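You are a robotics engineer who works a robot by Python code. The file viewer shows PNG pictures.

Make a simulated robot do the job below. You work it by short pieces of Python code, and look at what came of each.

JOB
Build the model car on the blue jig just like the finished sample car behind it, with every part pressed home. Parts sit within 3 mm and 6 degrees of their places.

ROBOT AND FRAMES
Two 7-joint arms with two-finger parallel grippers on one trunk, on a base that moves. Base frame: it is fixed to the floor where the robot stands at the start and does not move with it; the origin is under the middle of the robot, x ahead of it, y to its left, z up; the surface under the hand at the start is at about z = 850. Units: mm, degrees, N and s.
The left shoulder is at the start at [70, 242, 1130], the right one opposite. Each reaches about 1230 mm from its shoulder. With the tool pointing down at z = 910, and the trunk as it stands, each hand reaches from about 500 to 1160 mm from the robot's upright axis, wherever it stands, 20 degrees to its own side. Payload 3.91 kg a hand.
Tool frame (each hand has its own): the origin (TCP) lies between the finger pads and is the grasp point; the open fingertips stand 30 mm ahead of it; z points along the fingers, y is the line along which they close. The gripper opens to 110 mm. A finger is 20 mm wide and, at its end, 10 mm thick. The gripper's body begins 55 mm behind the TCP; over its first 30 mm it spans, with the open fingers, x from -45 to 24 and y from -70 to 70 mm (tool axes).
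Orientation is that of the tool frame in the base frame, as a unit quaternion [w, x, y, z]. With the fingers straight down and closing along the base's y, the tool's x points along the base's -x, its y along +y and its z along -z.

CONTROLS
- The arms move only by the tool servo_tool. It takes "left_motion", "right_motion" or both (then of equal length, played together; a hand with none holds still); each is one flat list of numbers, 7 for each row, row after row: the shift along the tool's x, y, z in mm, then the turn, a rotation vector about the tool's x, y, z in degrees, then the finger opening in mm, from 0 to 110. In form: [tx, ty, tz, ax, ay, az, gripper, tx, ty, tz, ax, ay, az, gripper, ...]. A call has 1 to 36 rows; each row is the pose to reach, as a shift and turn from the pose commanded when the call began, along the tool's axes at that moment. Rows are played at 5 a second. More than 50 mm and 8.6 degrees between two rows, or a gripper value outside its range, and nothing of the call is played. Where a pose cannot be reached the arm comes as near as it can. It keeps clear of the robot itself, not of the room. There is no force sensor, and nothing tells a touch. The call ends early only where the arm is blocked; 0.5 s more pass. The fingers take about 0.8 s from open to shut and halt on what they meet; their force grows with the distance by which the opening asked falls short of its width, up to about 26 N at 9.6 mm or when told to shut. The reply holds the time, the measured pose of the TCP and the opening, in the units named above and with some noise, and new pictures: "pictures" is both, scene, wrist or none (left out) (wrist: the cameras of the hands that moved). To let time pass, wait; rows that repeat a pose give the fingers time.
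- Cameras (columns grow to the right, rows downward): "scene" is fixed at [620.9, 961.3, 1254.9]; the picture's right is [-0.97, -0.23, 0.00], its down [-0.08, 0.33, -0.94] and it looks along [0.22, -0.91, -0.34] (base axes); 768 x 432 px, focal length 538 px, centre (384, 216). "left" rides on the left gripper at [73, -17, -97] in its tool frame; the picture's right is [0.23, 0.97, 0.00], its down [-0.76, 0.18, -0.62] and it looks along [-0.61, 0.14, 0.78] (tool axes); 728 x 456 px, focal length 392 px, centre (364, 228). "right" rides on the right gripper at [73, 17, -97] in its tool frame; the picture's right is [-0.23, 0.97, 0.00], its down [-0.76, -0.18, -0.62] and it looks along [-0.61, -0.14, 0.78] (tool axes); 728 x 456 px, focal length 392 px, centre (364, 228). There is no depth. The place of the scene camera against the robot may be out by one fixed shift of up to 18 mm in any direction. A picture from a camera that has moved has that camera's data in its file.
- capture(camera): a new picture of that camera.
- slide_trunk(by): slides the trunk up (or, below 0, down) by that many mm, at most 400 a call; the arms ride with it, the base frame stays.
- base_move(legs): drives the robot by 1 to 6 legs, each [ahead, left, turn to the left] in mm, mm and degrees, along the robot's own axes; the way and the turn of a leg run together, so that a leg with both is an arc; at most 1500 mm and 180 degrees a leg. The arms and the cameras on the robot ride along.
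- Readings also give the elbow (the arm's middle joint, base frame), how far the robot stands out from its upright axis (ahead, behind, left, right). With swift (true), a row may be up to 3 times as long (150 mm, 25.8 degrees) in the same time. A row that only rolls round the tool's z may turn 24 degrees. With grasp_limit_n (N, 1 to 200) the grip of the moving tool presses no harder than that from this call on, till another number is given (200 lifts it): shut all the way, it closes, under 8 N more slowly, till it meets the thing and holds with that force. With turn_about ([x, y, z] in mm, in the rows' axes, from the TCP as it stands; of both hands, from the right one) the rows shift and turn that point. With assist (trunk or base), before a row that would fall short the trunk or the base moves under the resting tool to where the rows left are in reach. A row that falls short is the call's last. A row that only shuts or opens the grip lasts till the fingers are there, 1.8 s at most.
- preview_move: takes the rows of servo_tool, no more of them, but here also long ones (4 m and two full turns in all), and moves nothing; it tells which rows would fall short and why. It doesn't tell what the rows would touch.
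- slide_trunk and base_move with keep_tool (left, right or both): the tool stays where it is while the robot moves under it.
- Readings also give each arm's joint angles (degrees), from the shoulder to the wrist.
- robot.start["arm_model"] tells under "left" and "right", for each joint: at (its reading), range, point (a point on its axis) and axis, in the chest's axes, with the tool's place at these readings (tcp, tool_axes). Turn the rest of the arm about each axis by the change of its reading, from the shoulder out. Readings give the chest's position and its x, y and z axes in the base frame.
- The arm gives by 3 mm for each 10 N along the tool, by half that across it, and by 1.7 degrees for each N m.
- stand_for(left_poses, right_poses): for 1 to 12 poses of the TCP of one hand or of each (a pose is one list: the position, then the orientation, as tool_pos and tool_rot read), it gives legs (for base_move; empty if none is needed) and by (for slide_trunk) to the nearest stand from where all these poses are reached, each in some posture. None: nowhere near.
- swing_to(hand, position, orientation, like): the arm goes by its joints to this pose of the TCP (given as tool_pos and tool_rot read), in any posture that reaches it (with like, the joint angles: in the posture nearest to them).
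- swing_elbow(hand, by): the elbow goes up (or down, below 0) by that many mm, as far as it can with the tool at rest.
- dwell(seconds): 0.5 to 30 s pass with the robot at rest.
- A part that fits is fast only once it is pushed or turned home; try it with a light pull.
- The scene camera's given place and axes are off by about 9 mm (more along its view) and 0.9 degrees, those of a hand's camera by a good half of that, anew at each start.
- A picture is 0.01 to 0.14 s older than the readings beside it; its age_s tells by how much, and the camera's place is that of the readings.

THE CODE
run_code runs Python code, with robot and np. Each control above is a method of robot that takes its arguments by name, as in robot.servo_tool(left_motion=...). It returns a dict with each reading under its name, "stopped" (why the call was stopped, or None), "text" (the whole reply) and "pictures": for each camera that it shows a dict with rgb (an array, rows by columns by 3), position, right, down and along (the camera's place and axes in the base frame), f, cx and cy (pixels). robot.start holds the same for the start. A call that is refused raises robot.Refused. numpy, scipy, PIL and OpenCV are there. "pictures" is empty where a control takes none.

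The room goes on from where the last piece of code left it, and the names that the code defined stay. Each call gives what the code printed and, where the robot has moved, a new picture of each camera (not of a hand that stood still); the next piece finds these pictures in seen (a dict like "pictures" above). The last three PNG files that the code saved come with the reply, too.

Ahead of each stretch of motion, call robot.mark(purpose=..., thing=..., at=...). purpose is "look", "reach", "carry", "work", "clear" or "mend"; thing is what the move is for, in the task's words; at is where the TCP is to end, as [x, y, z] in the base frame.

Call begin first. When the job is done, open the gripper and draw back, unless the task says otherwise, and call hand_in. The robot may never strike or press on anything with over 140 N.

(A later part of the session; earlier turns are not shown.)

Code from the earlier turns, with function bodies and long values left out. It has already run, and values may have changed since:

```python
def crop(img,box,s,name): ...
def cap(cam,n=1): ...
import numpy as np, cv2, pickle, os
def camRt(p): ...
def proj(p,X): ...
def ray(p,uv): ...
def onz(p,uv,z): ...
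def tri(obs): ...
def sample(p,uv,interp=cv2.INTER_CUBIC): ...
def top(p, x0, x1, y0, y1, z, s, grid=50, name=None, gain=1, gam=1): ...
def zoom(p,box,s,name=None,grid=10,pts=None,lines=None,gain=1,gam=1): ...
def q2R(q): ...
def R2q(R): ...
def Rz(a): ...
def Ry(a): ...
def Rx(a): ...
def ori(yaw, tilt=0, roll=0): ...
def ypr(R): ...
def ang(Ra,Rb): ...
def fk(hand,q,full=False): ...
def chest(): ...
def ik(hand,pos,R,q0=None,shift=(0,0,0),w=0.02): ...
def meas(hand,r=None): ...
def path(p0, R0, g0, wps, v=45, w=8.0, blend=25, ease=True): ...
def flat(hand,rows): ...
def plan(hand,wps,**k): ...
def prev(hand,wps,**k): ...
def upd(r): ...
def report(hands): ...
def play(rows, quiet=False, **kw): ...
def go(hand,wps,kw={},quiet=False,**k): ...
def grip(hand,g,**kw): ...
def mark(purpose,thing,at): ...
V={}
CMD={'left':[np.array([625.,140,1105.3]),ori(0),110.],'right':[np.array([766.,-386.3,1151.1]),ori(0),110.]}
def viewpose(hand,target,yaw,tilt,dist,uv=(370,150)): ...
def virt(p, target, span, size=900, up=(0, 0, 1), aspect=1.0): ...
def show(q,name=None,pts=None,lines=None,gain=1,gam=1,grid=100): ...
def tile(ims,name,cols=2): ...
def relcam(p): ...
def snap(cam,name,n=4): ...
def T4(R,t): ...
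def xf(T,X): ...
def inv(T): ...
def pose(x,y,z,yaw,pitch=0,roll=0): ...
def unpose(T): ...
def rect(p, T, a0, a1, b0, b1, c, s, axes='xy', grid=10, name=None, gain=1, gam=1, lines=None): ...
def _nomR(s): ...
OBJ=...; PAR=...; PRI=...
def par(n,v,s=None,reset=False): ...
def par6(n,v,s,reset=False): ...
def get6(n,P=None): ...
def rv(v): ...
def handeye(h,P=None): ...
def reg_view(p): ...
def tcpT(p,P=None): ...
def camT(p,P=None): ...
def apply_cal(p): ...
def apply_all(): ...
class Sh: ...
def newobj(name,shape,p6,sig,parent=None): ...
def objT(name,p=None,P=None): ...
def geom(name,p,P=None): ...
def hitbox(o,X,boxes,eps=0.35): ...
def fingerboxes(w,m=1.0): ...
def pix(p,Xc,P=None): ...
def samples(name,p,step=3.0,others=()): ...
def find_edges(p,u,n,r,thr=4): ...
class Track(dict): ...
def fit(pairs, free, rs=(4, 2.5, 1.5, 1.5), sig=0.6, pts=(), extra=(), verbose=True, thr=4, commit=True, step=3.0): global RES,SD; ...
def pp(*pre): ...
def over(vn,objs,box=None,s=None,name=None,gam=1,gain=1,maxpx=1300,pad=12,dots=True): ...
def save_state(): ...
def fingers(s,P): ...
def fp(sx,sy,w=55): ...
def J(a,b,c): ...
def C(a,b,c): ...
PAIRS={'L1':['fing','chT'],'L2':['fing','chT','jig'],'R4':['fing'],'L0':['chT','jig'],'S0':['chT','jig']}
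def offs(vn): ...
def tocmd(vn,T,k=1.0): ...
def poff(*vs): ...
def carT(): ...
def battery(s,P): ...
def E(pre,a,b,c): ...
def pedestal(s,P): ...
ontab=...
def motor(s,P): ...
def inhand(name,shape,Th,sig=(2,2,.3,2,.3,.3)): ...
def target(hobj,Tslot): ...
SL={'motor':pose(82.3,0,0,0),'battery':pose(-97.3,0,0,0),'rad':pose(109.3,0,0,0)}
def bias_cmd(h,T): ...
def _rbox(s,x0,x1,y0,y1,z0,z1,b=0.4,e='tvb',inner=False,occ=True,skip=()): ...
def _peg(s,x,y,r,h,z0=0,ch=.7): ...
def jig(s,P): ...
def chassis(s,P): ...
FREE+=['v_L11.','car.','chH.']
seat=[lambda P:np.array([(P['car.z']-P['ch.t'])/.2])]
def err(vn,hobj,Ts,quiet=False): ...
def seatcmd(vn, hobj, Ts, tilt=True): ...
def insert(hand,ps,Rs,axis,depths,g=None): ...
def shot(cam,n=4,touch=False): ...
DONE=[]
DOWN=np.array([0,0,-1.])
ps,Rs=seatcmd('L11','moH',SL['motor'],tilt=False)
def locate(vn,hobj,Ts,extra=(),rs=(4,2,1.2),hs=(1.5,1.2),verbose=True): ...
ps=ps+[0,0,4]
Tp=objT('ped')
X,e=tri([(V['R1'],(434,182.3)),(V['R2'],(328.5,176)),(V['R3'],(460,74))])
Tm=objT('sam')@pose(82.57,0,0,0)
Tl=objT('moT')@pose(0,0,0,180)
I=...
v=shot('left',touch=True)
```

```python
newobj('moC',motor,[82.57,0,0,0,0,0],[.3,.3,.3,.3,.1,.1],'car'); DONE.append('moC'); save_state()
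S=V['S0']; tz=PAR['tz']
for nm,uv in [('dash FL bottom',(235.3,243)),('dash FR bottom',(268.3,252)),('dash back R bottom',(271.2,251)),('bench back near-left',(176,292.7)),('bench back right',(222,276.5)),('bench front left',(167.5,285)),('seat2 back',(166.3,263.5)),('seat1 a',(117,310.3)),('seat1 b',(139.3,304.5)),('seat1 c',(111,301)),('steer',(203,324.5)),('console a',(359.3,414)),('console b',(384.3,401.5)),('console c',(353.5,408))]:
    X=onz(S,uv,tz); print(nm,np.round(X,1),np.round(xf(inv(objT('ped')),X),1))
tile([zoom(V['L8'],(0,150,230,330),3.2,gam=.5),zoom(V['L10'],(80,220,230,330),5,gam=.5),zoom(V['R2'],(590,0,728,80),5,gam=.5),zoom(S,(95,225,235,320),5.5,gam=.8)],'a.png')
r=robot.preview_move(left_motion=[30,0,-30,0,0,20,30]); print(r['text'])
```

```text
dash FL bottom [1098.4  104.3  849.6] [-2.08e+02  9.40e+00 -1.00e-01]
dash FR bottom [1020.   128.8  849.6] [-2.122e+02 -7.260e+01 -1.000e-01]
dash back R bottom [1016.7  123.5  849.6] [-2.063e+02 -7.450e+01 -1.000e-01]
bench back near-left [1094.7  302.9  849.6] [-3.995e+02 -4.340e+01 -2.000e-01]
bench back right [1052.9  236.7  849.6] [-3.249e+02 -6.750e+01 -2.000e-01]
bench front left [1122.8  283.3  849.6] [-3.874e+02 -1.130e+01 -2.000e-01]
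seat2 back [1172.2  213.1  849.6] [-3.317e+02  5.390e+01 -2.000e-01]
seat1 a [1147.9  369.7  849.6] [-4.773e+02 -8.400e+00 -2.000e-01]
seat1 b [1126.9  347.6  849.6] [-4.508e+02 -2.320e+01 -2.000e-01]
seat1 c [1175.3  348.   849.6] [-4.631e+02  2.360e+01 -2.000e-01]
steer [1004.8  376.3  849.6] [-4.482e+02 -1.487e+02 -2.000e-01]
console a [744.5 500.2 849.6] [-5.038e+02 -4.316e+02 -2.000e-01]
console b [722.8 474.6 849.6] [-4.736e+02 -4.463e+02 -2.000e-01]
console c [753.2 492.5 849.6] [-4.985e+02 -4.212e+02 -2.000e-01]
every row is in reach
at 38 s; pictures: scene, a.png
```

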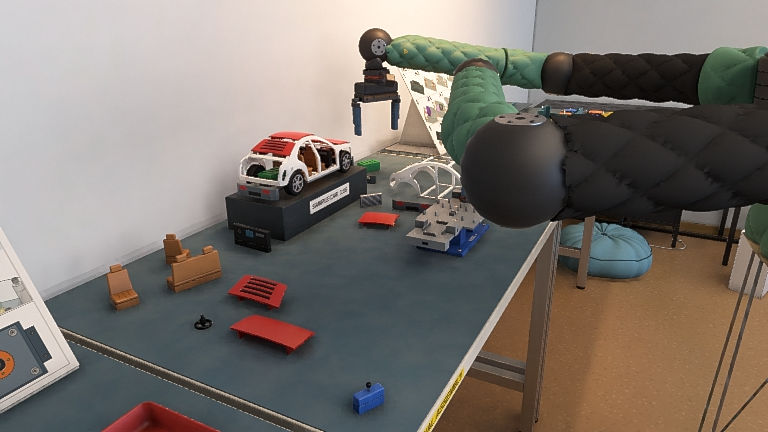

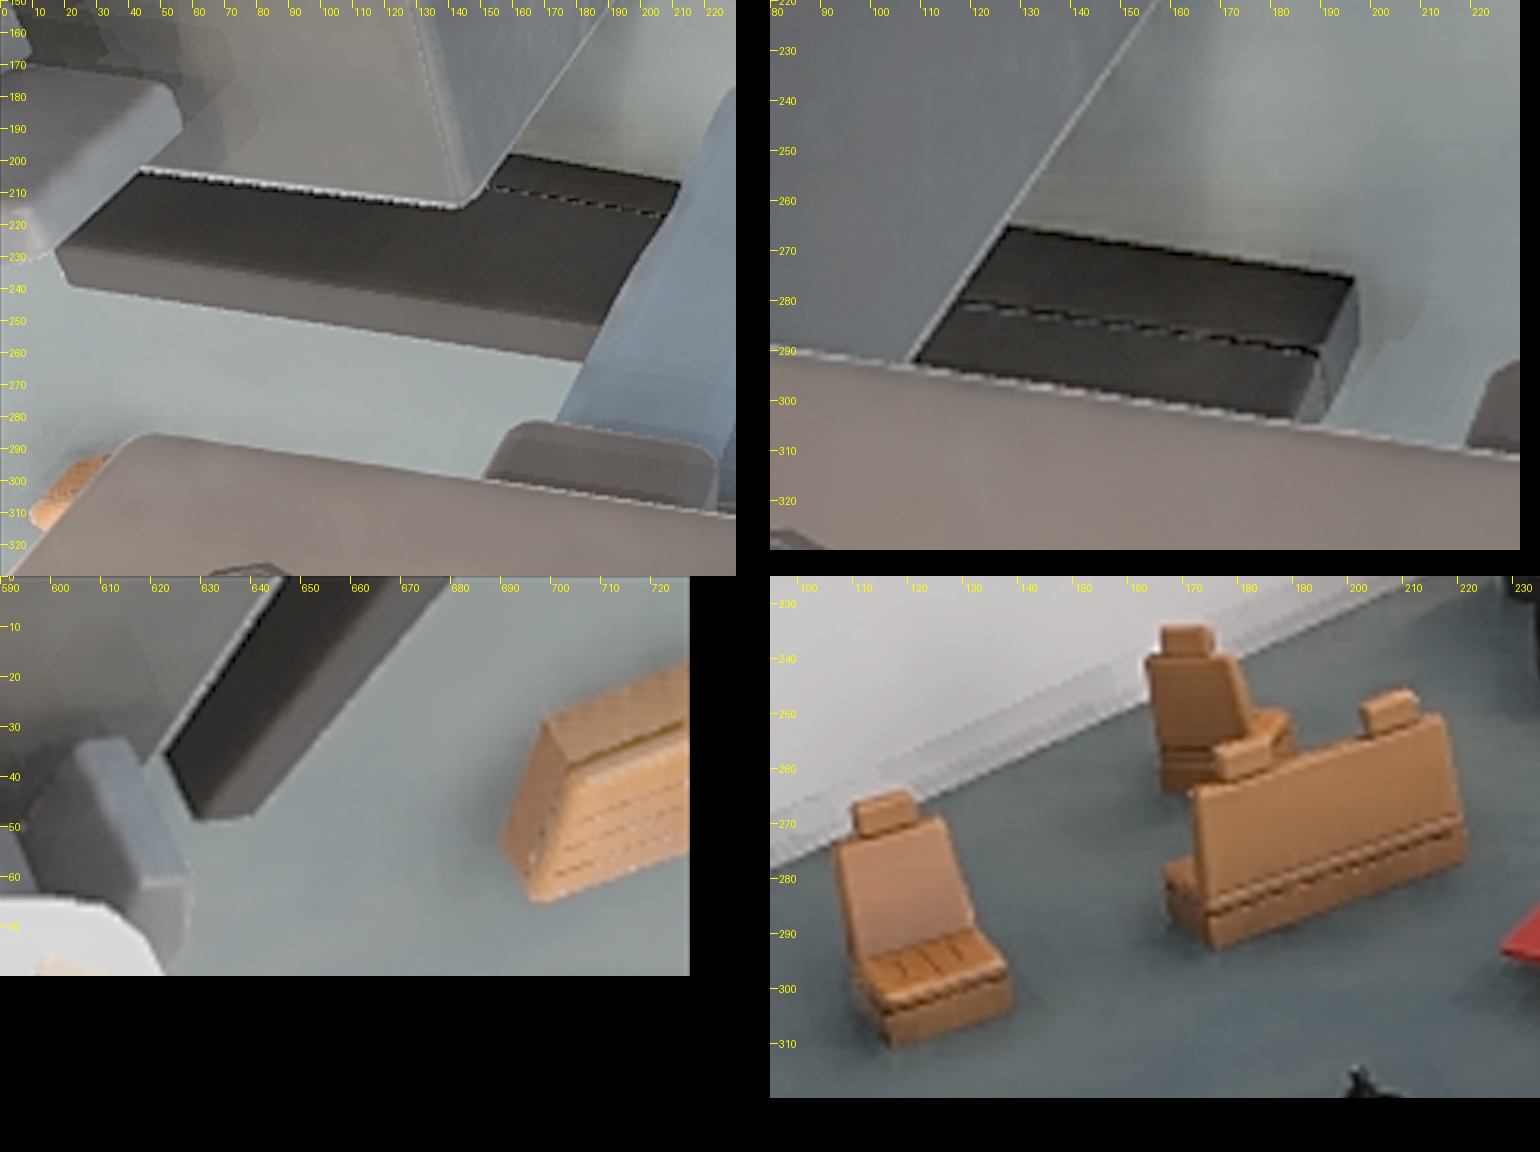

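```python
Ts=objT('sam')
tile([rect(V['R3'],Ts,-20,70,-45,55,z,7.5,grid=10,gam=.55,gain=1.3) for z in(0,16,22,36,45,50)],'a.png',2)
tile([rect(V['R2'],Ts,-70,70,-10,70,y,10,axes='xz',grid=10,gam=.6) for y in(-40,-7)],'b.png',1)
print(np.round(xf(inv(Ts),[V[v]['position'] for v in('R1','R2','R3')]),1))
```

```text
[[ 208.9 -154.3  208.7]
 [   2.6 -219.   152.8]
 [  55.5  -62.   243.3]]
at 38 s; pictures: b.png
```

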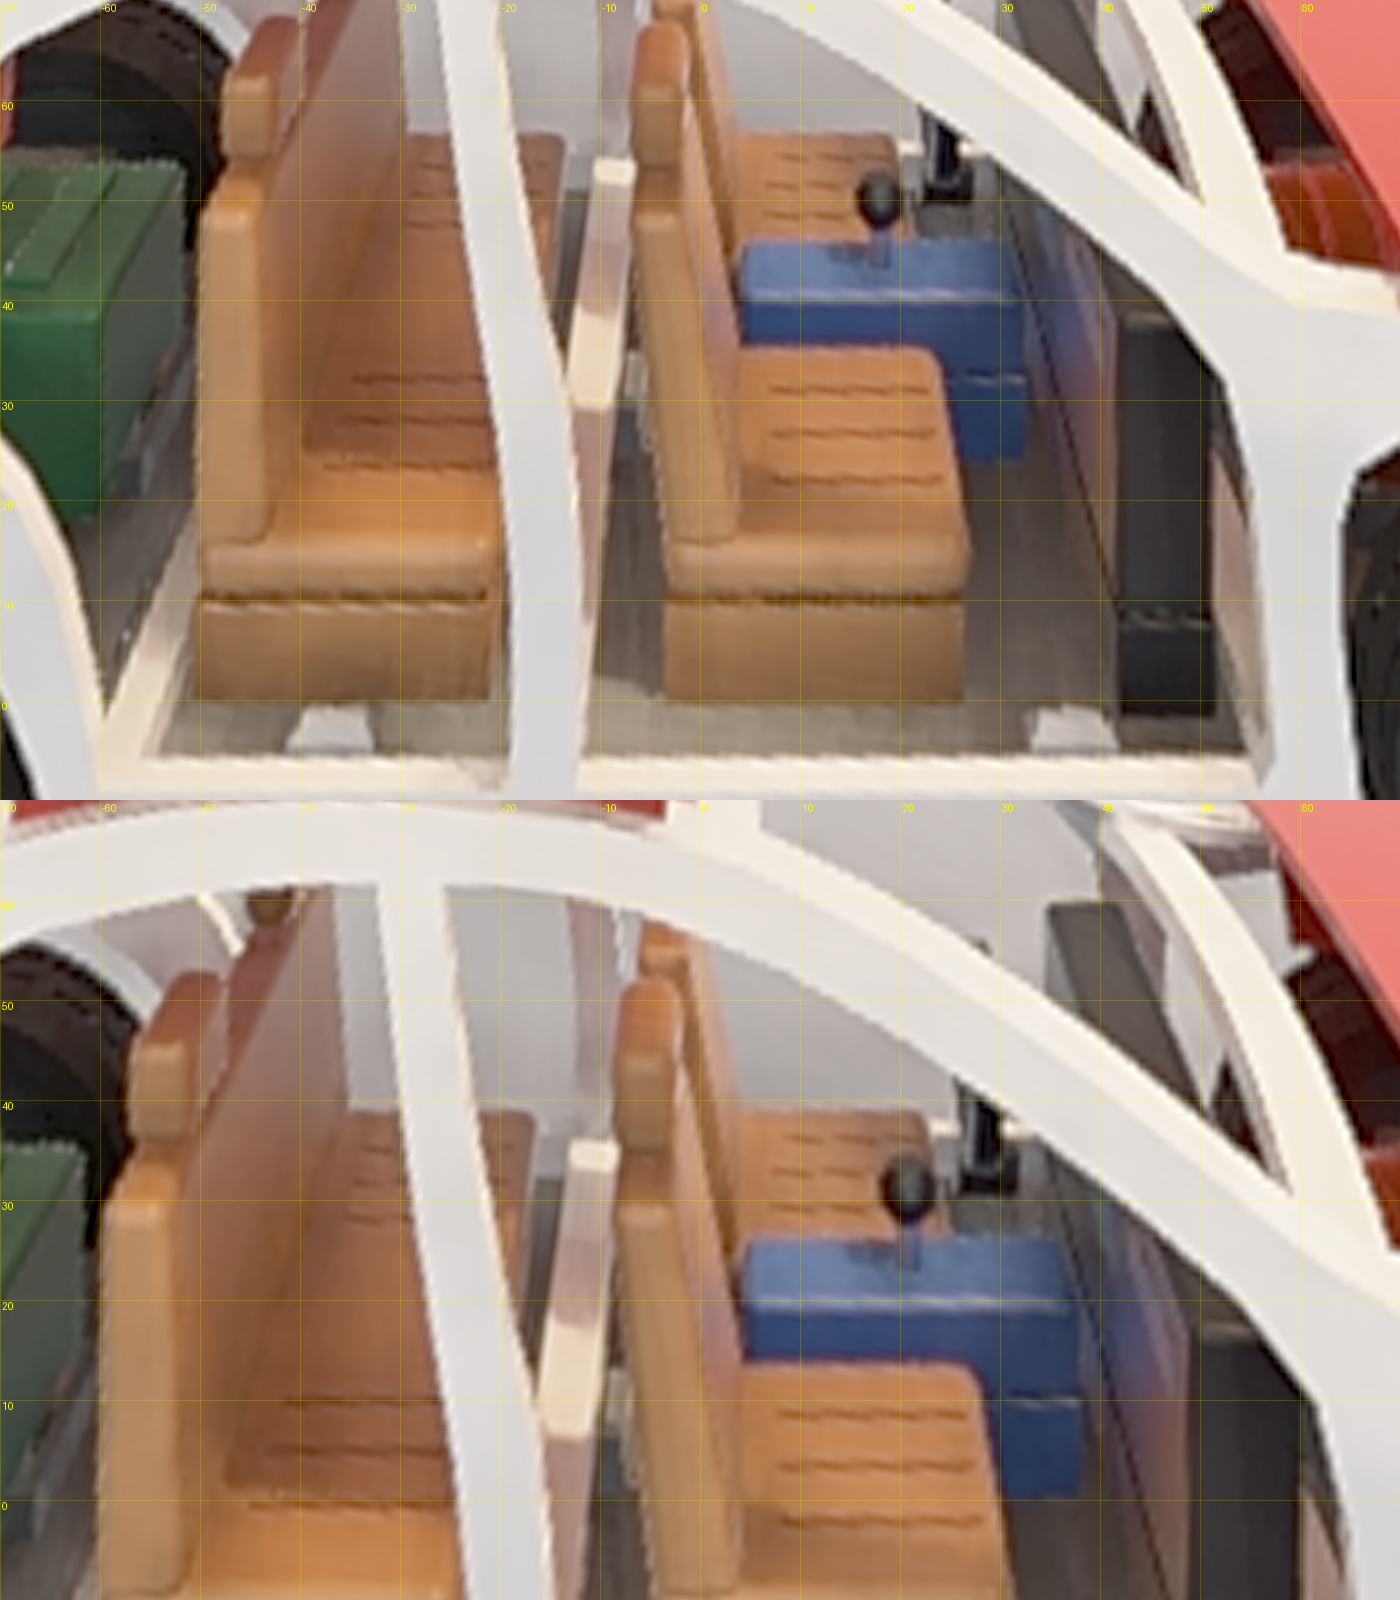

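View /workdir/runs/start0/a.png

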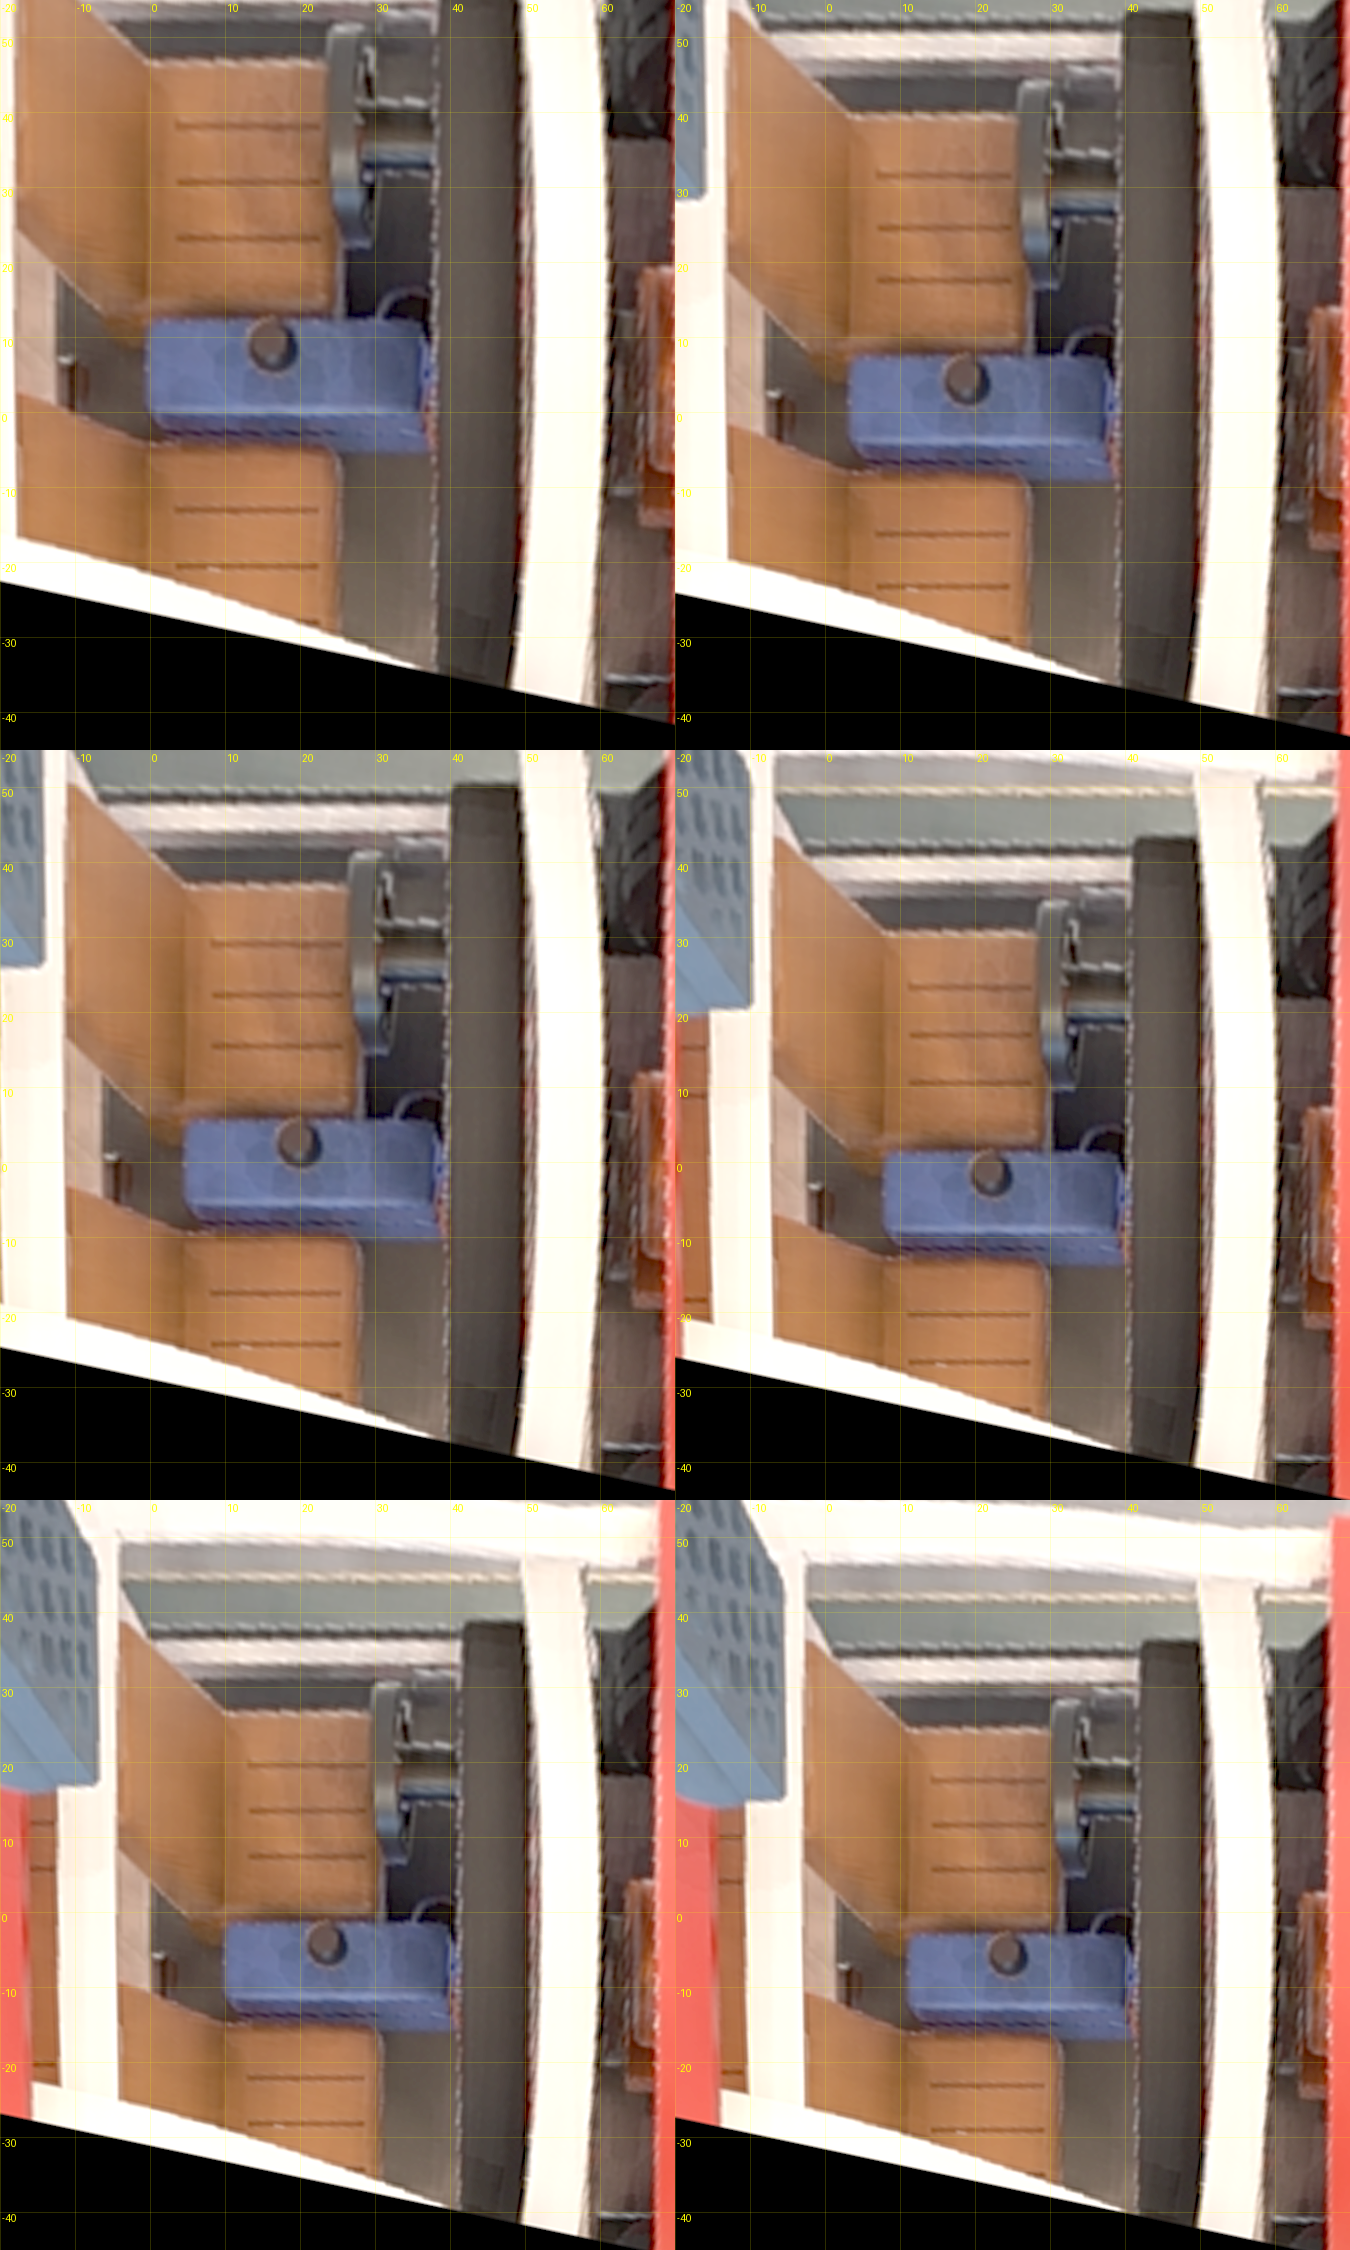

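```python
p0,R0_,_=CMD['left']
mark('clear','motor',p0+[0,0,50])
play({'left':[(p0+[0,0,-1.2],R0_,42)]},quiet=True)
w=[(p0+[0,0,62],R0_,50,30),((985,335,985),ori(-12),70)]
print(prev('left',w))
mark('reach','steering wheel',w[-1][0])
go('left',w,blend=30)
v=shot('left',6); s=shot('scene',6); print(v,s)
zoom(V[v],(200,0,600,300),3.5,'a.png',grid=20,gam=.8)
over(s,['car','moC'],name='b.png',maxpx=1100)
```

```text
(15, 'every row is in reach')
left at [982.6 337.6 984.8] ypr [-11.93  -0.24   0.09] w 69.8 | meas-cmd [-2.4  2.6 -0.2] [0.14 0.22 0.07] q [89.7, 38.1, -82.9, 67.4, -93.1, 96.0, -162.8]
L19 S7
at 43 s; pictures: scene, left, a.png, b.png
```

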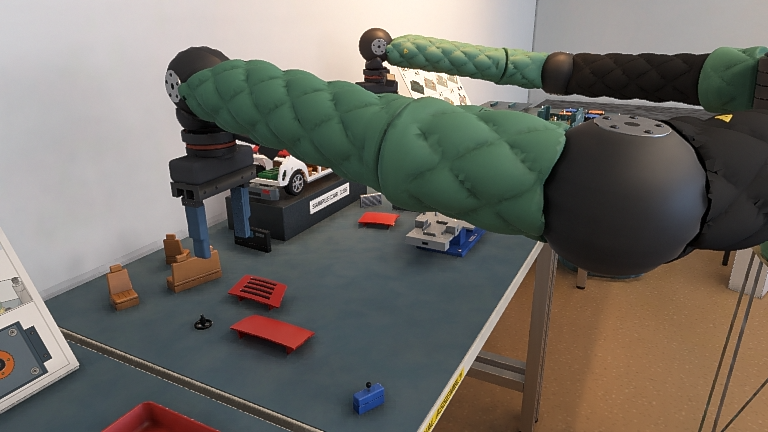

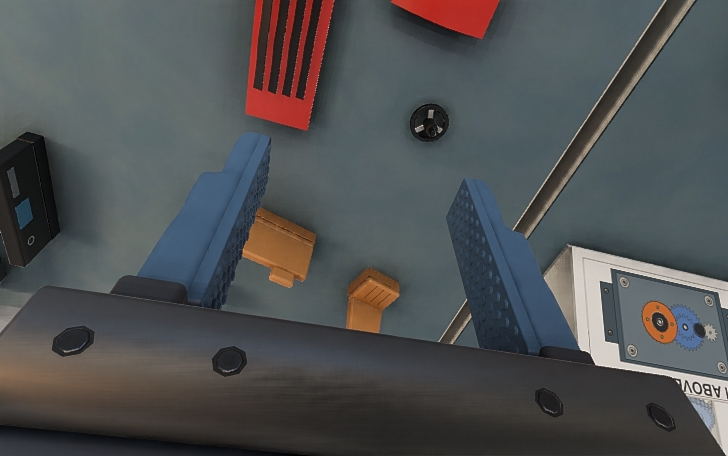

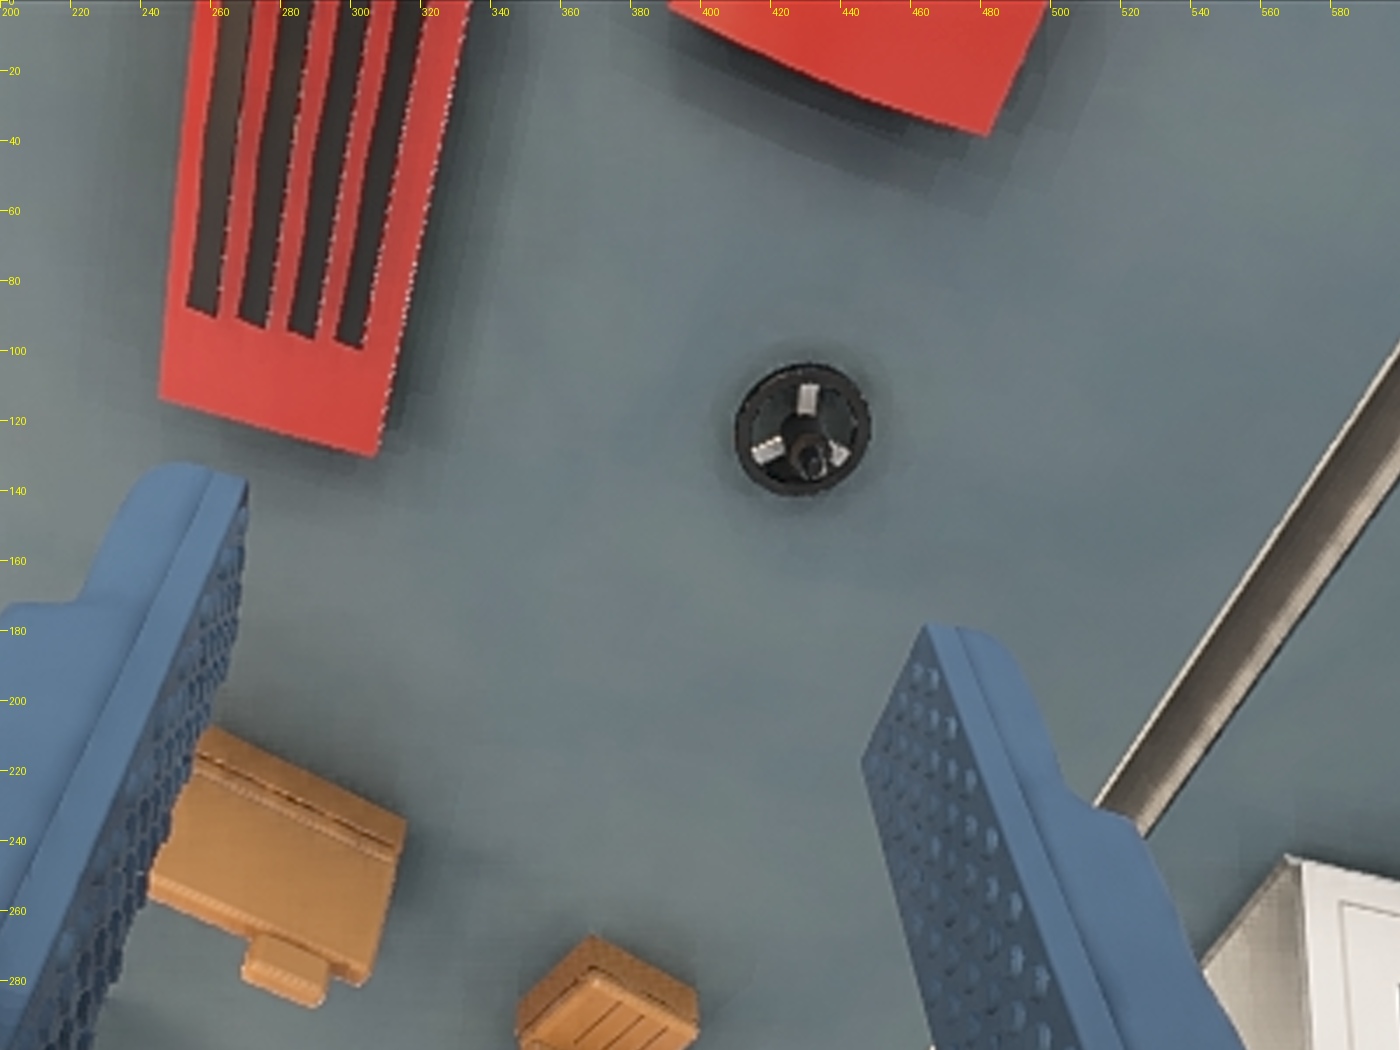

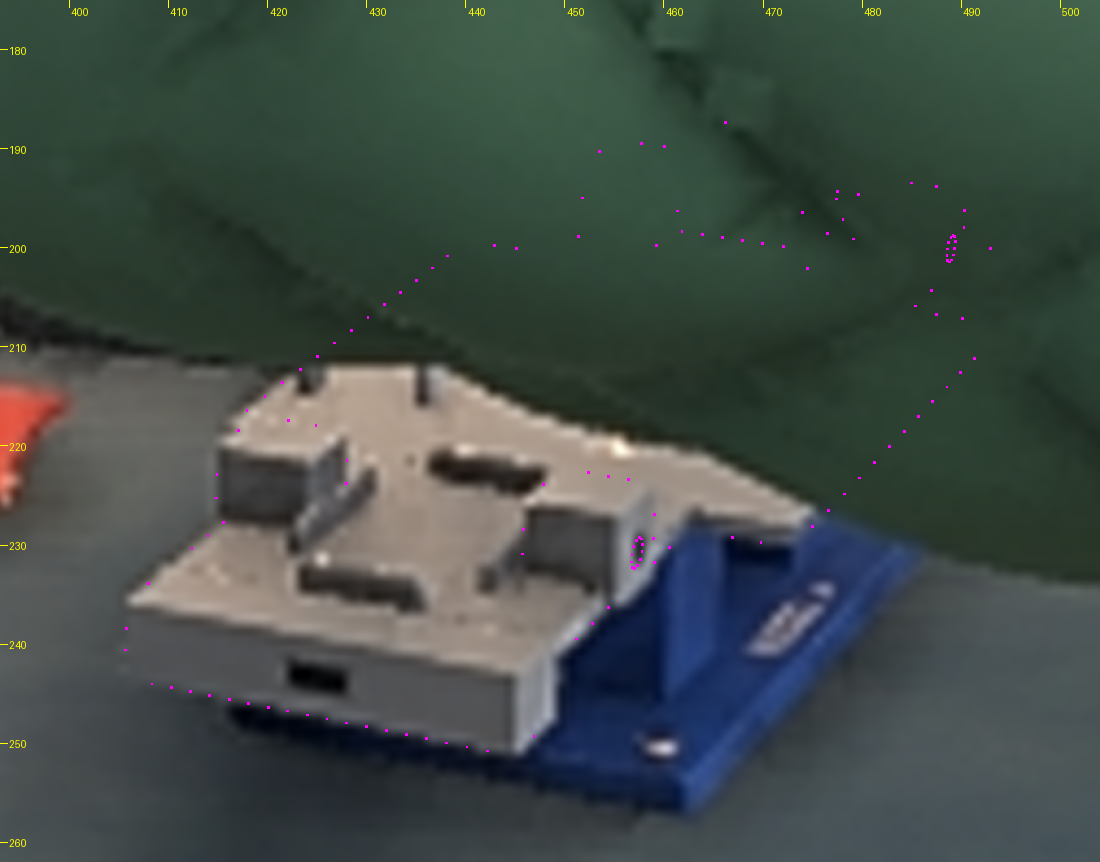

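```python
par('bt.b',.8,.3,True); par('bt.rw',2.5,.5); par('bt.rl',12,1); par('bt.rp',11.6,.5); par('bt.rh',1,.5)
def battery(s,P):
    g=lambda k:P['bt.'+k]
    s.rbox(-g('l'),g('l'),-g('w'),g('w'),0,g('h'),g('b'))
OBJ['btT']['shape']=battery
fit({k:['btT'] for k in('R0','R3','R4','S0')},['bt.','btT.'],rs=(1.5,1.2),extra=ontab); pp('bt.','btT.')
b=get6('btT')
p,R=tocmd('R4',T4(ori(b[3]-90),(b[0],b[1],tz+39.5)))
mark('reach','battery',p)
go('right',[(p+[0,0,35],R,76),(p,R,72,22)],blend=20)
v0=shot('right',4)
grip('right',0)
v=shot('right',4)
fit({v0:['btT']},['v_'+v0+'.'],rs=(4,2,1.2)); poff(v0)
Th=inv(tcpT(V[v0]))@objT('btT'); print(np.round(unpose(Th),2))
inhand('btH',battery,Th)
fit({v:['btH']},['btH.'],rs=(4,2,1.2)); pp('btH.')
over(v,['btH'],name='a.png',maxpx=1000,pad=25)
```

```text
R0/btT 40/40 0.08 | R3/btT 57/66 0.12 | R4/btT 92/94 0.13 | S0/btT 11/12 0.23
bt. l=28.07(0.08) w=16.11(0.14) h=22.56(0.38) b=0.85(0.28) rw=2.50(0.50) rl=12.00(1.00) rp=11.60(0.50) rh=1.00(0.50)
btT. x=981.74(0.09) y=-446.43(0.10) z=849.57(0.19) a=47.51(0.22) b=-0.00(0.01) c=-0.00(0.01)
right at [ 981.  -444.6  888.9] ypr [-4.256e+01 -2.000e-02 -2.600e-01] w 71.6 | meas-cmd [-2.22  2.41  0.36] [-0.18  0.2   0.08] q [80.6, 42.5, -76.7, 63.7, -99.7, 92.6, -117.3]
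right at [ 981.2 -444.2  888.8] ypr [-42.56  -0.13  -0.3 ] w 55.0 | meas-cmd [-2.02  2.81  0.26] [-0.14  0.3   0.08] q [80.6, 42.4, -76.6, 63.6, -99.6, 92.8, -117.4]
R5/btT 141/148 0.14
R5 true-cmd [-2.38  0.93  1.59] [ 0.    0.05 -0.04]
[-9.3000e-01  3.6000e-01  4.0560e+01  8.9800e+01  1.0000e-02  1.7996e+02]
R6/btH 98/102 0.11
btH. x=-0.94(0.10) y=-0.10(0.09) z=40.63(0.13) a=89.82(0.19) b=0.01(0.25) c=179.99(0.28)
at 45 s; pictures: scene, right, a.png
```

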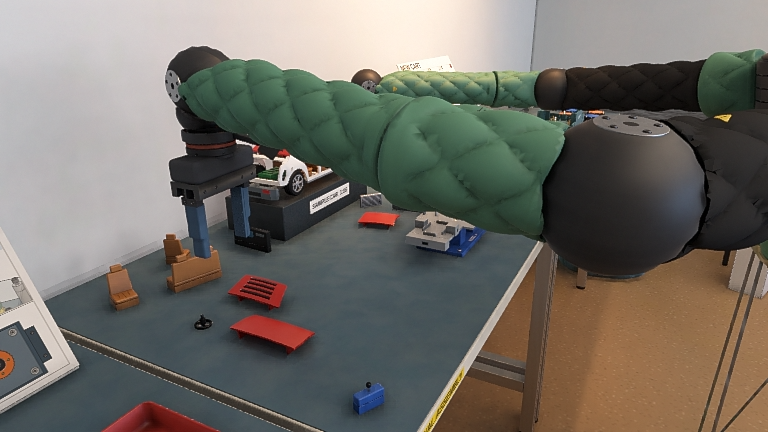

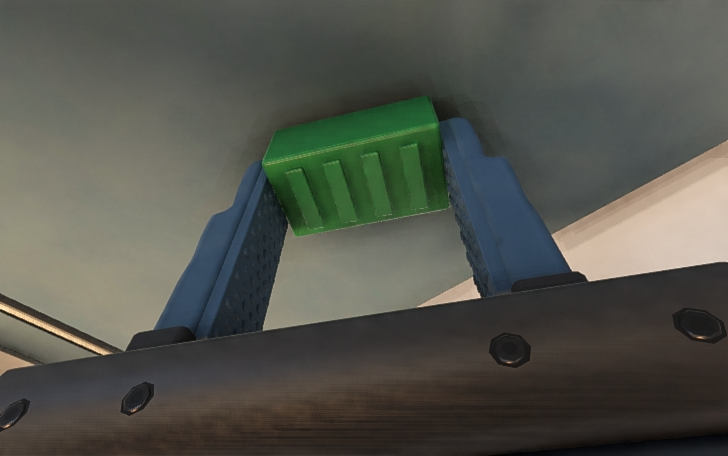

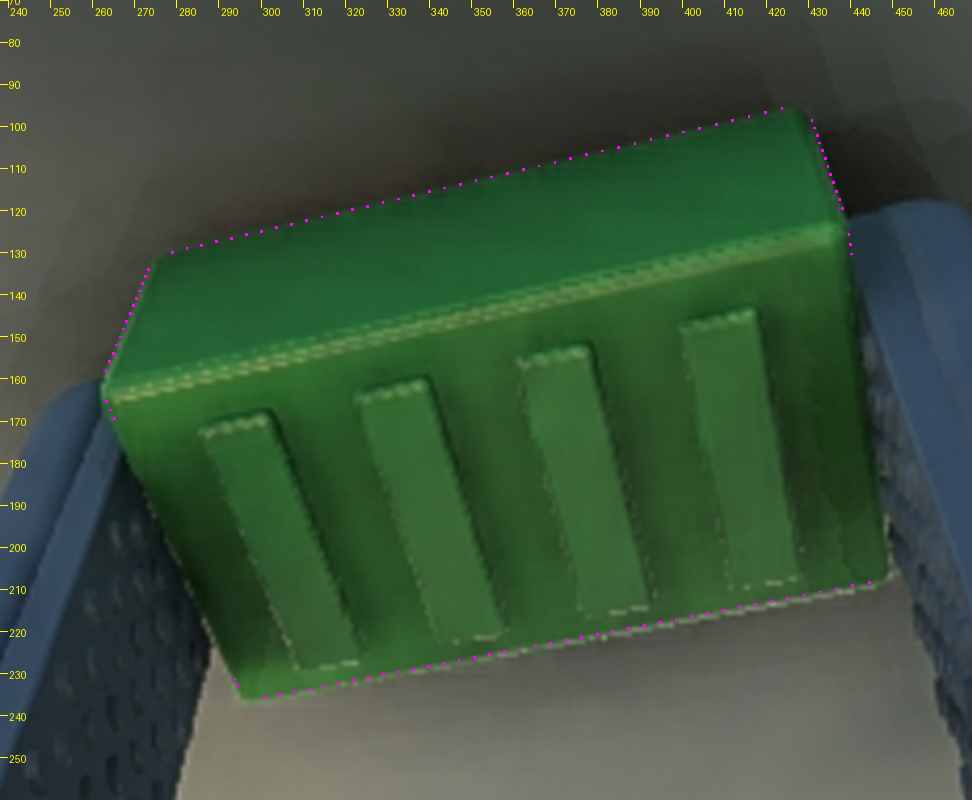

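```python
SL['battery']=pose(PAR['ch.bc'],0,0,180)
Tt=target('btH',SL['battery']); print(ypr(Tt[:3,:3]))
if abs(ypr(Tt[:3,:3])[0]+14)>30: SL['battery']=pose(PAR['ch.bc'],0,0,0); Tt=target('btH',SL['battery'])
p,R=bias_cmd('right',Tt); print(p,ypr(R))
p0,R0_,_=CMD['right']
w=[(p0+[-15,10,125],R0_,0,35),((850,-200,1012),ori(-28),0),(p+[0,0,45],R,0),(p+[0,0,11],R,0,20)]
print(prev('right',w))
mark('carry','battery',p)
go('right',w,blend=30)
v=shot('right',5); locate(v,'btH',SL['battery'],rs=(6,3,1.5,1.2))
over(v,['car','jig','btH'],name='a.png',maxpx=1500)
```

```text
[-14.31587123   0.05665897  -0.01906995]
[722.40763745  80.75230701 941.02897796] [-14.31587123   0.05665897  -0.01906995]
(20, 'every row is in reach')
right at [721.1  80.1 952.3] ypr [-1.436e+01 -1.100e-01 -1.000e-02] w 55.0 | meas-cmd [-1.31 -0.65  0.27] [ 0.05  0.16 -0.05] q [85.1, 21.1, -81.6, 101.7, -93.6, 97.2, -85.7]
R7/btH 95/102 0.08
btH. x=-0.77(0.08) y=-0.13(0.09) z=40.44(0.14) a=89.94(0.17) b=0.12(0.24) c=180.01(0.29)
R7/car 375/385 0.19 | R7/jig 27/28 0.51
R7 true-cmd [-1.72 -0.63  1.28] [0.23 0.2  0.16]
R7 part in slot frame [-0.76  0.33 11.88  0.03 -0.28  0.27]
at 51 s; pictures: scene, right, a.png
```

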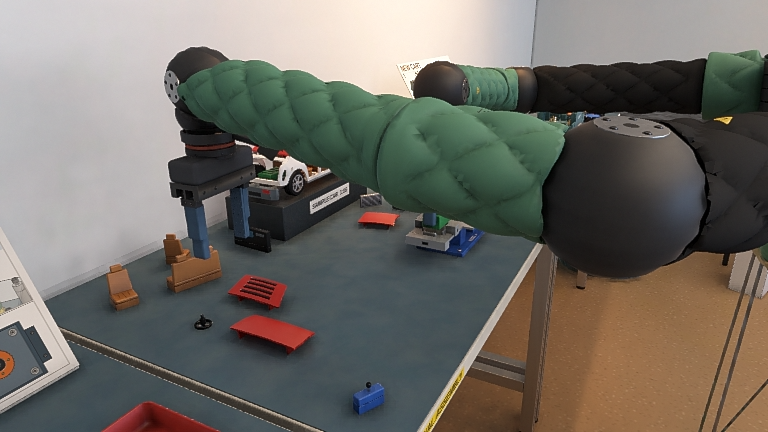

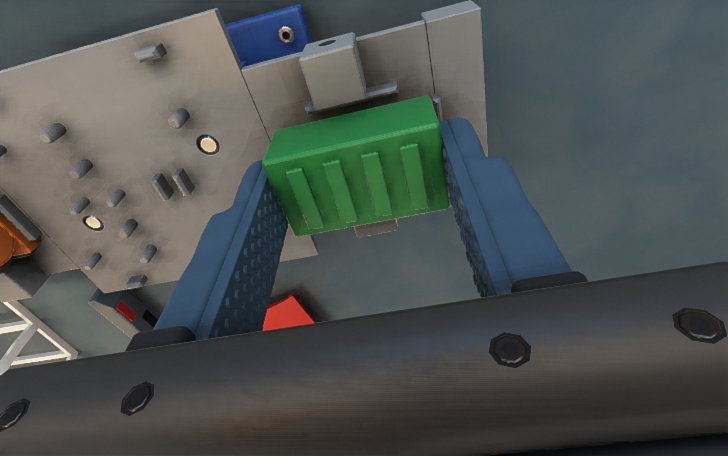

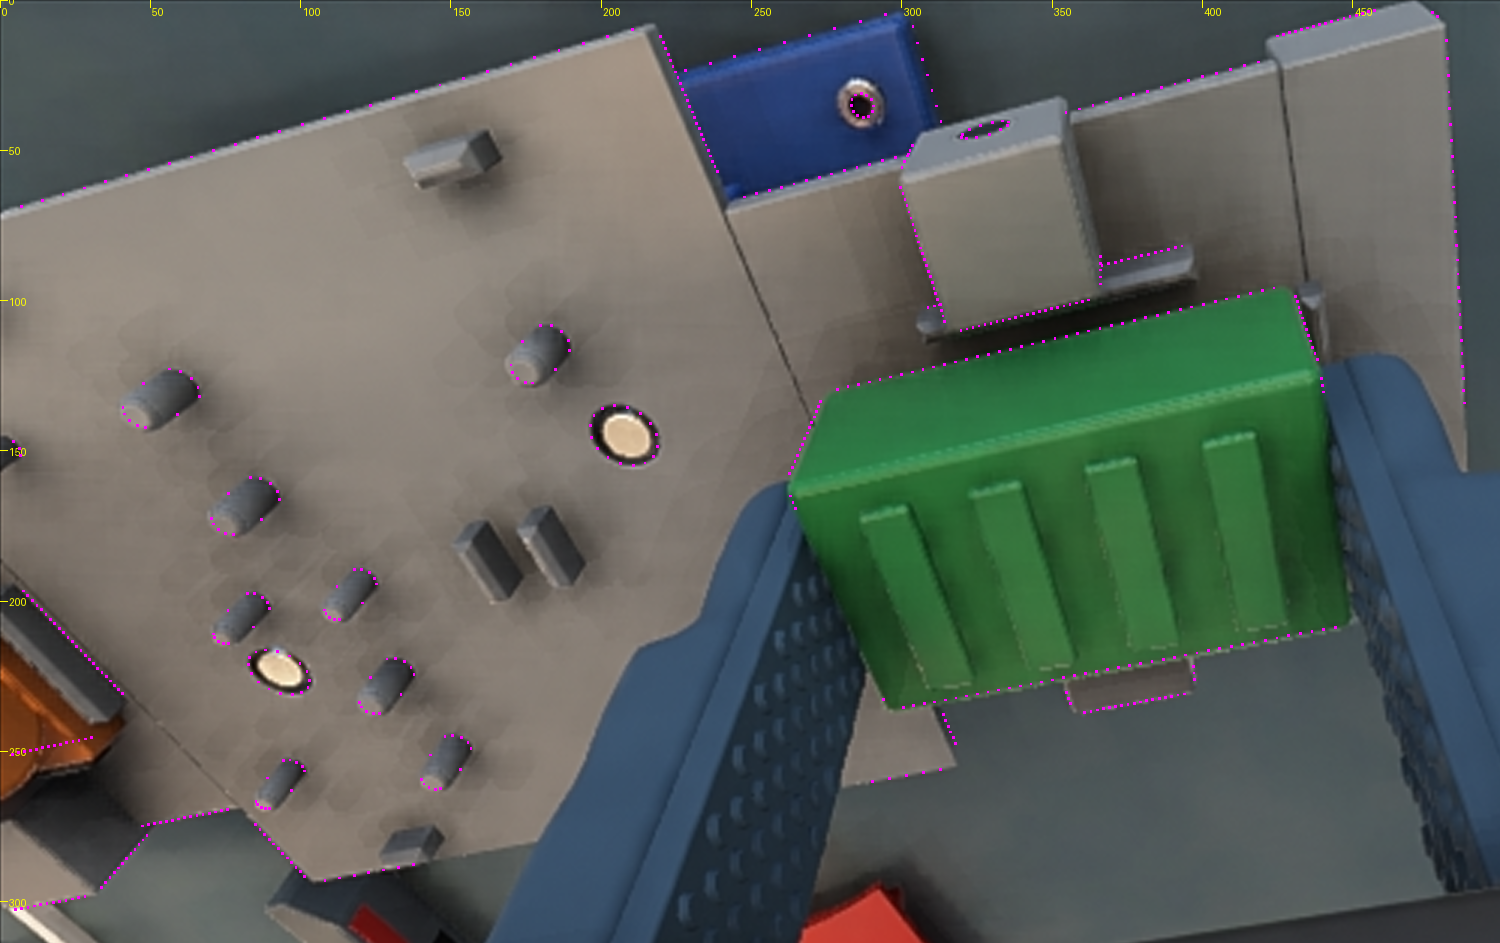

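```python
PAIRS.update({'R7':['fing','car','jig','btH','~moC'],'R5':['fing','btT']}); FREE+=['v_R7.','v_R5.','btH.']
for h in('left','right'): PRI['f_'+h]=(0,.005)
fit(PAIRS,FREE+['f_left','f_right'],rs=(2,1.2),extra=ontab+seat)
print(PAR['f_left'],SD['f_left'],PAR['f_right'],SD['f_right'])
pp('he_left.','he_right.','fg.','ch.','jg.','jig.','car.','bt.','btH.','tz'); poff('R4','R5','R7','L11')
err('R7','btH',SL['battery'])
```

```text
L1/fing 199/203 0.24 | L1/chT 575/593 0.13 | L2/fing 192/200 0.19 | L2/chT 252/253 0.08 | L2/jig 51/51 0.04 | R4/fing 208/209 0.18 | R4/btT 92/93 0.19 | L0/chT 380/385 0.15 | L0/jig 202/206 0.18 | L0/moT 38/39 0.17 | S0/chT 133/140 0.15 | S0/jig 98/98 0.15 | S0/ped 136/136 0.24 | S0/btT 8/8 0.26 | L3/fing 179/183 0.17 | L3/chT 319/324 0.10 | L3/jig 9/9 0.08 | R0/btT 40/40 0.06 | R0/ped 57/57 0.11 | R1/ped 183/185 0.11 | R1/moT 78/81 0.13 | R2/ped 72/72 0.12 | R3/btT 64/66 0.11 | S3/moT 19/19 0.28 | L8/moT 256/262 0.19 | L8/ped 37/37 0.09 | L11/car 441/451 0.10 | L11/jig 27/27 0.11 | S6/car 52/56 0.23 | S6/jig 35/35 0.15 | L4/chH 284/285 0.10 | R7/fing 132/133 0.31 | R7/car 379/386 0.15 | R7/jig 28/28 0.14 | R7/btH 102/102 0.12 | R5/fing 197/202 0.15 | R5/btT 144/146 0.19
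0.000561565149004543 0.001292802844928164 3.7608504126152075e-05 0.0015431412200544673
he_left. x=2.90(0.16) y=-1.20(0.15) z=1.73(0.36) a=0.04(0.04) b=-0.41(0.05) c=-0.10(0.05)
he_right. x=-6.63(0.16) y=0.41(0.10) z=5.81(0.38) a=0.13(0.03) b=-0.05(0.06) c=0.09(0.04)
fg. dw=0.46(0.05) x=9.75(0.04) z=29.75(0.34) x2=9.69(0.04) bx=23.17(1.36) bz=-55.61(1.10)
ch. mx=61.02(0.09) my=55.46(0.08) ny=35.99(0.05) xr=-144.59(0.19) xf=127.42(0.18) t=4.03(0.13) el=18.03(3.00) d=14.89(0.18) hr=-93.74(0.13) hf=90.02(0.13) hs=8.98(0.04) hh=13.81(0.07) ho=37.96(0.06) hi=20.19(0.05) ox=35.42(0.07) oy=12.05(0.04) orr=4.39(0.03) b=0.59(0.10) dx=46.53(0.11) dy=30.00(0.08) dr=1.89(0.05) sx=17.53(0.08) sy0=15.96(0.07) sy1=31.96(0.08) sr=2.39(0.04) cx0=12.57(0.10) cx1=30.52(0.11) cr=1.93(0.05) bx=-32.39(0.08) by=25.95(0.06) br=2.37(0.03) ph=8.63(0.11) rh=5.00(1.00) rt=2.66(0.08) mc=82.79(0.16) ml=17.63(0.12) mw=16.55(0.10) bc=-96.44(0.14) bl=28.62(0.07) bw=16.53(0.04) rc=109.82(0.16) rl=3.53(0.06) rrh=8.00(1.00) hz=3.88(0.19) hrr=2.77(0.08) mo=0.55(0.06)
jg. bx=79.93(0.12) by=44.73(0.12) h=47.46(0.22) t=7.71(0.25) x0=21.67(0.13) x1=49.20(0.15) y=29.53(0.15) sx=70.59(0.12) sy=35.27(0.11) pr=3.20(4.00) ph=4.00(4.00) sh=0.08(0.22) sr=1.57(0.05)
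jig. x=698.07(0.26) y=-13.00(0.28) z=897.03(0.42) a=-104.20(0.07) b=-0.00(0.01) c=0.00(0.01)
car. x=-0.43(0.09) y=0.17(0.11) z=4.03(0.19) a=0.15(0.05) b=-0.01(0.06) c=0.14(0.07)
bt. l=27.87(0.09) w=15.65(0.13) h=24.08(0.25) b=0.99(0.28) rw=2.50(0.50) rl=12.00(1.00) rp=11.60(0.50) rh=1.00(0.50)
btH. x=-0.40(0.19) y=0.09(0.10) z=40.65(0.27) a=89.66(0.17) b=0.27(0.23) c=180.11(0.28)
tz =849.49(0.39)
R4 true-cmd [-1.21  0.48  0.35] [-0.04 -0.01  0.19]
R5 true-cmd [-1.81  0.92  1.59] [-0.05  0.09  0.03]
R7 true-cmd [-1.79 -0.18  1.12] [0.08 0.16 0.02]
L11 true-cmd [-1.02  0.14 -0.1 ] [0.01 0.13 0.01]
R7 part in slot frame [-0.6   0.68 11.47  0.1  -0.31  0.36]
at 51 s; pictures: none, as the robot has not moved
```

```python
for h in('left','right'): par('f_'+h,0,1e-5,True)
par('bt.w',16,.03,True);par('bt.l',28,.05,True)
fit({k:PAIRS[k] for k in('R0','R3','R4','R5','R7','S0')},['bt.','btT.','btH.','v_R5.','v_R7.','v_R4.'],rs=(1.5,1.2),extra=ontab,verbose=False); pp('bt.','btH.')
SL['battery']=pose(PAR['ch.bc'],0,0,unpose(SL['battery'])[3])
err('R7','btH',SL['battery'])
ps,Rs=seatcmd('R7','btH',SL['battery'],tilt=False)
mark('work','battery',ps)
insert('right',ps,Rs,DOWN,[8,5,2,-1,-4.5,-4.5])
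v=shot('right',touch=True); e=locate(v,'btH',SL['battery'])
def pulltest(hand,v,hobj,Ts,axis=DOWN,pull=0.9,free=None):
    # ease off to where the press ends, then pull lightly; free = true-cmd along the axis when nothing touches
    dp,_=offs(v); give=-(dp-free)@axis; p0,R0_,g=CMD[hand]; print('give %.2f'%give)
    play({hand:[(p0-axis*give*.6,R0_,g),(p0-axis*(give+pull),R0_,g)]})
    v2=shot(hand,touch=True); e=locate(v2,hobj,Ts); print('pull held by %.2f mm of %.2f'%((offs(v2)[0]-free)@axis,pull)); return v2
if abs(e[2])<0.9: pulltest('right',v,'btH',SL['battery'],free=offs('R7')[0])
```

```text
bt. l=27.99(0.05) w=16.00(0.03) h=23.60(0.42) b=1.14(0.25) rw=2.50(0.50) rl=12.00(1.00) rp=11.60(0.50) rh=1.00(0.50)
btH. x=-0.66(0.14) y=-0.09(0.11) z=40.57(0.26) a=89.73(0.19) b=0.14(0.27) c=179.99(0.30)
R7 part in slot frame [-0.7   0.42 11.54  0.03 -0.18  0.24]
right at [722.   81.1 942.2] ypr [-1.436e+01 -1.100e-01 -1.000e-02] w 55.0 | meas-cmd [-1.01 -0.22  6.21] [ 0.05  0.16 -0.02] q [84.5, 21.0, -82.1, 101.5, -94.4, 96.7, -85.9]
R8/btH 62/62 0.14
btH. x=-0.58(0.14) y=-0.08(0.11) z=40.69(0.17) a=89.64(0.24) b=0.15(0.26) c=179.93(0.29)
R8/car 405/416 0.16 | R8/jig 28/28 0.13
R8 true-cmd [-1.69 -0.56  5.29] [-0.01  0.11  0.07]
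R8 part in slot frame [-0.38 -0.15 -0.45  0.14 -0.11  0.12]
give 4.16
right at [722.3  81.6 942.4] ypr [-1.436e+01 -1.100e-01 -1.000e-02] w 55.0 | meas-cmd [-0.71  0.28  1.35] [ 0.05  0.16 -0.02] q [84.5, 21.0, -82.1, 101.5, -94.3, 96.7, -85.9]
R9/btH 62/62 0.20
btH. x=-0.70(0.15) y=-0.06(0.11) z=40.84(0.19) a=89.60(0.24) b=0.19(0.25) c=179.93(0.29)
R9/car 409/417 0.18 | R9/jig 28/28 0.09
R9 true-cmd [-1.26 -0.02  0.4 ] [0.01 0.17 0.05]
R9 part in slot frame [ 0.26 -0.51 -0.43  0.17 -0.16  0.18]
pull held by 0.73 mm of 0.90
at 53 s; pictures: scene, right
```

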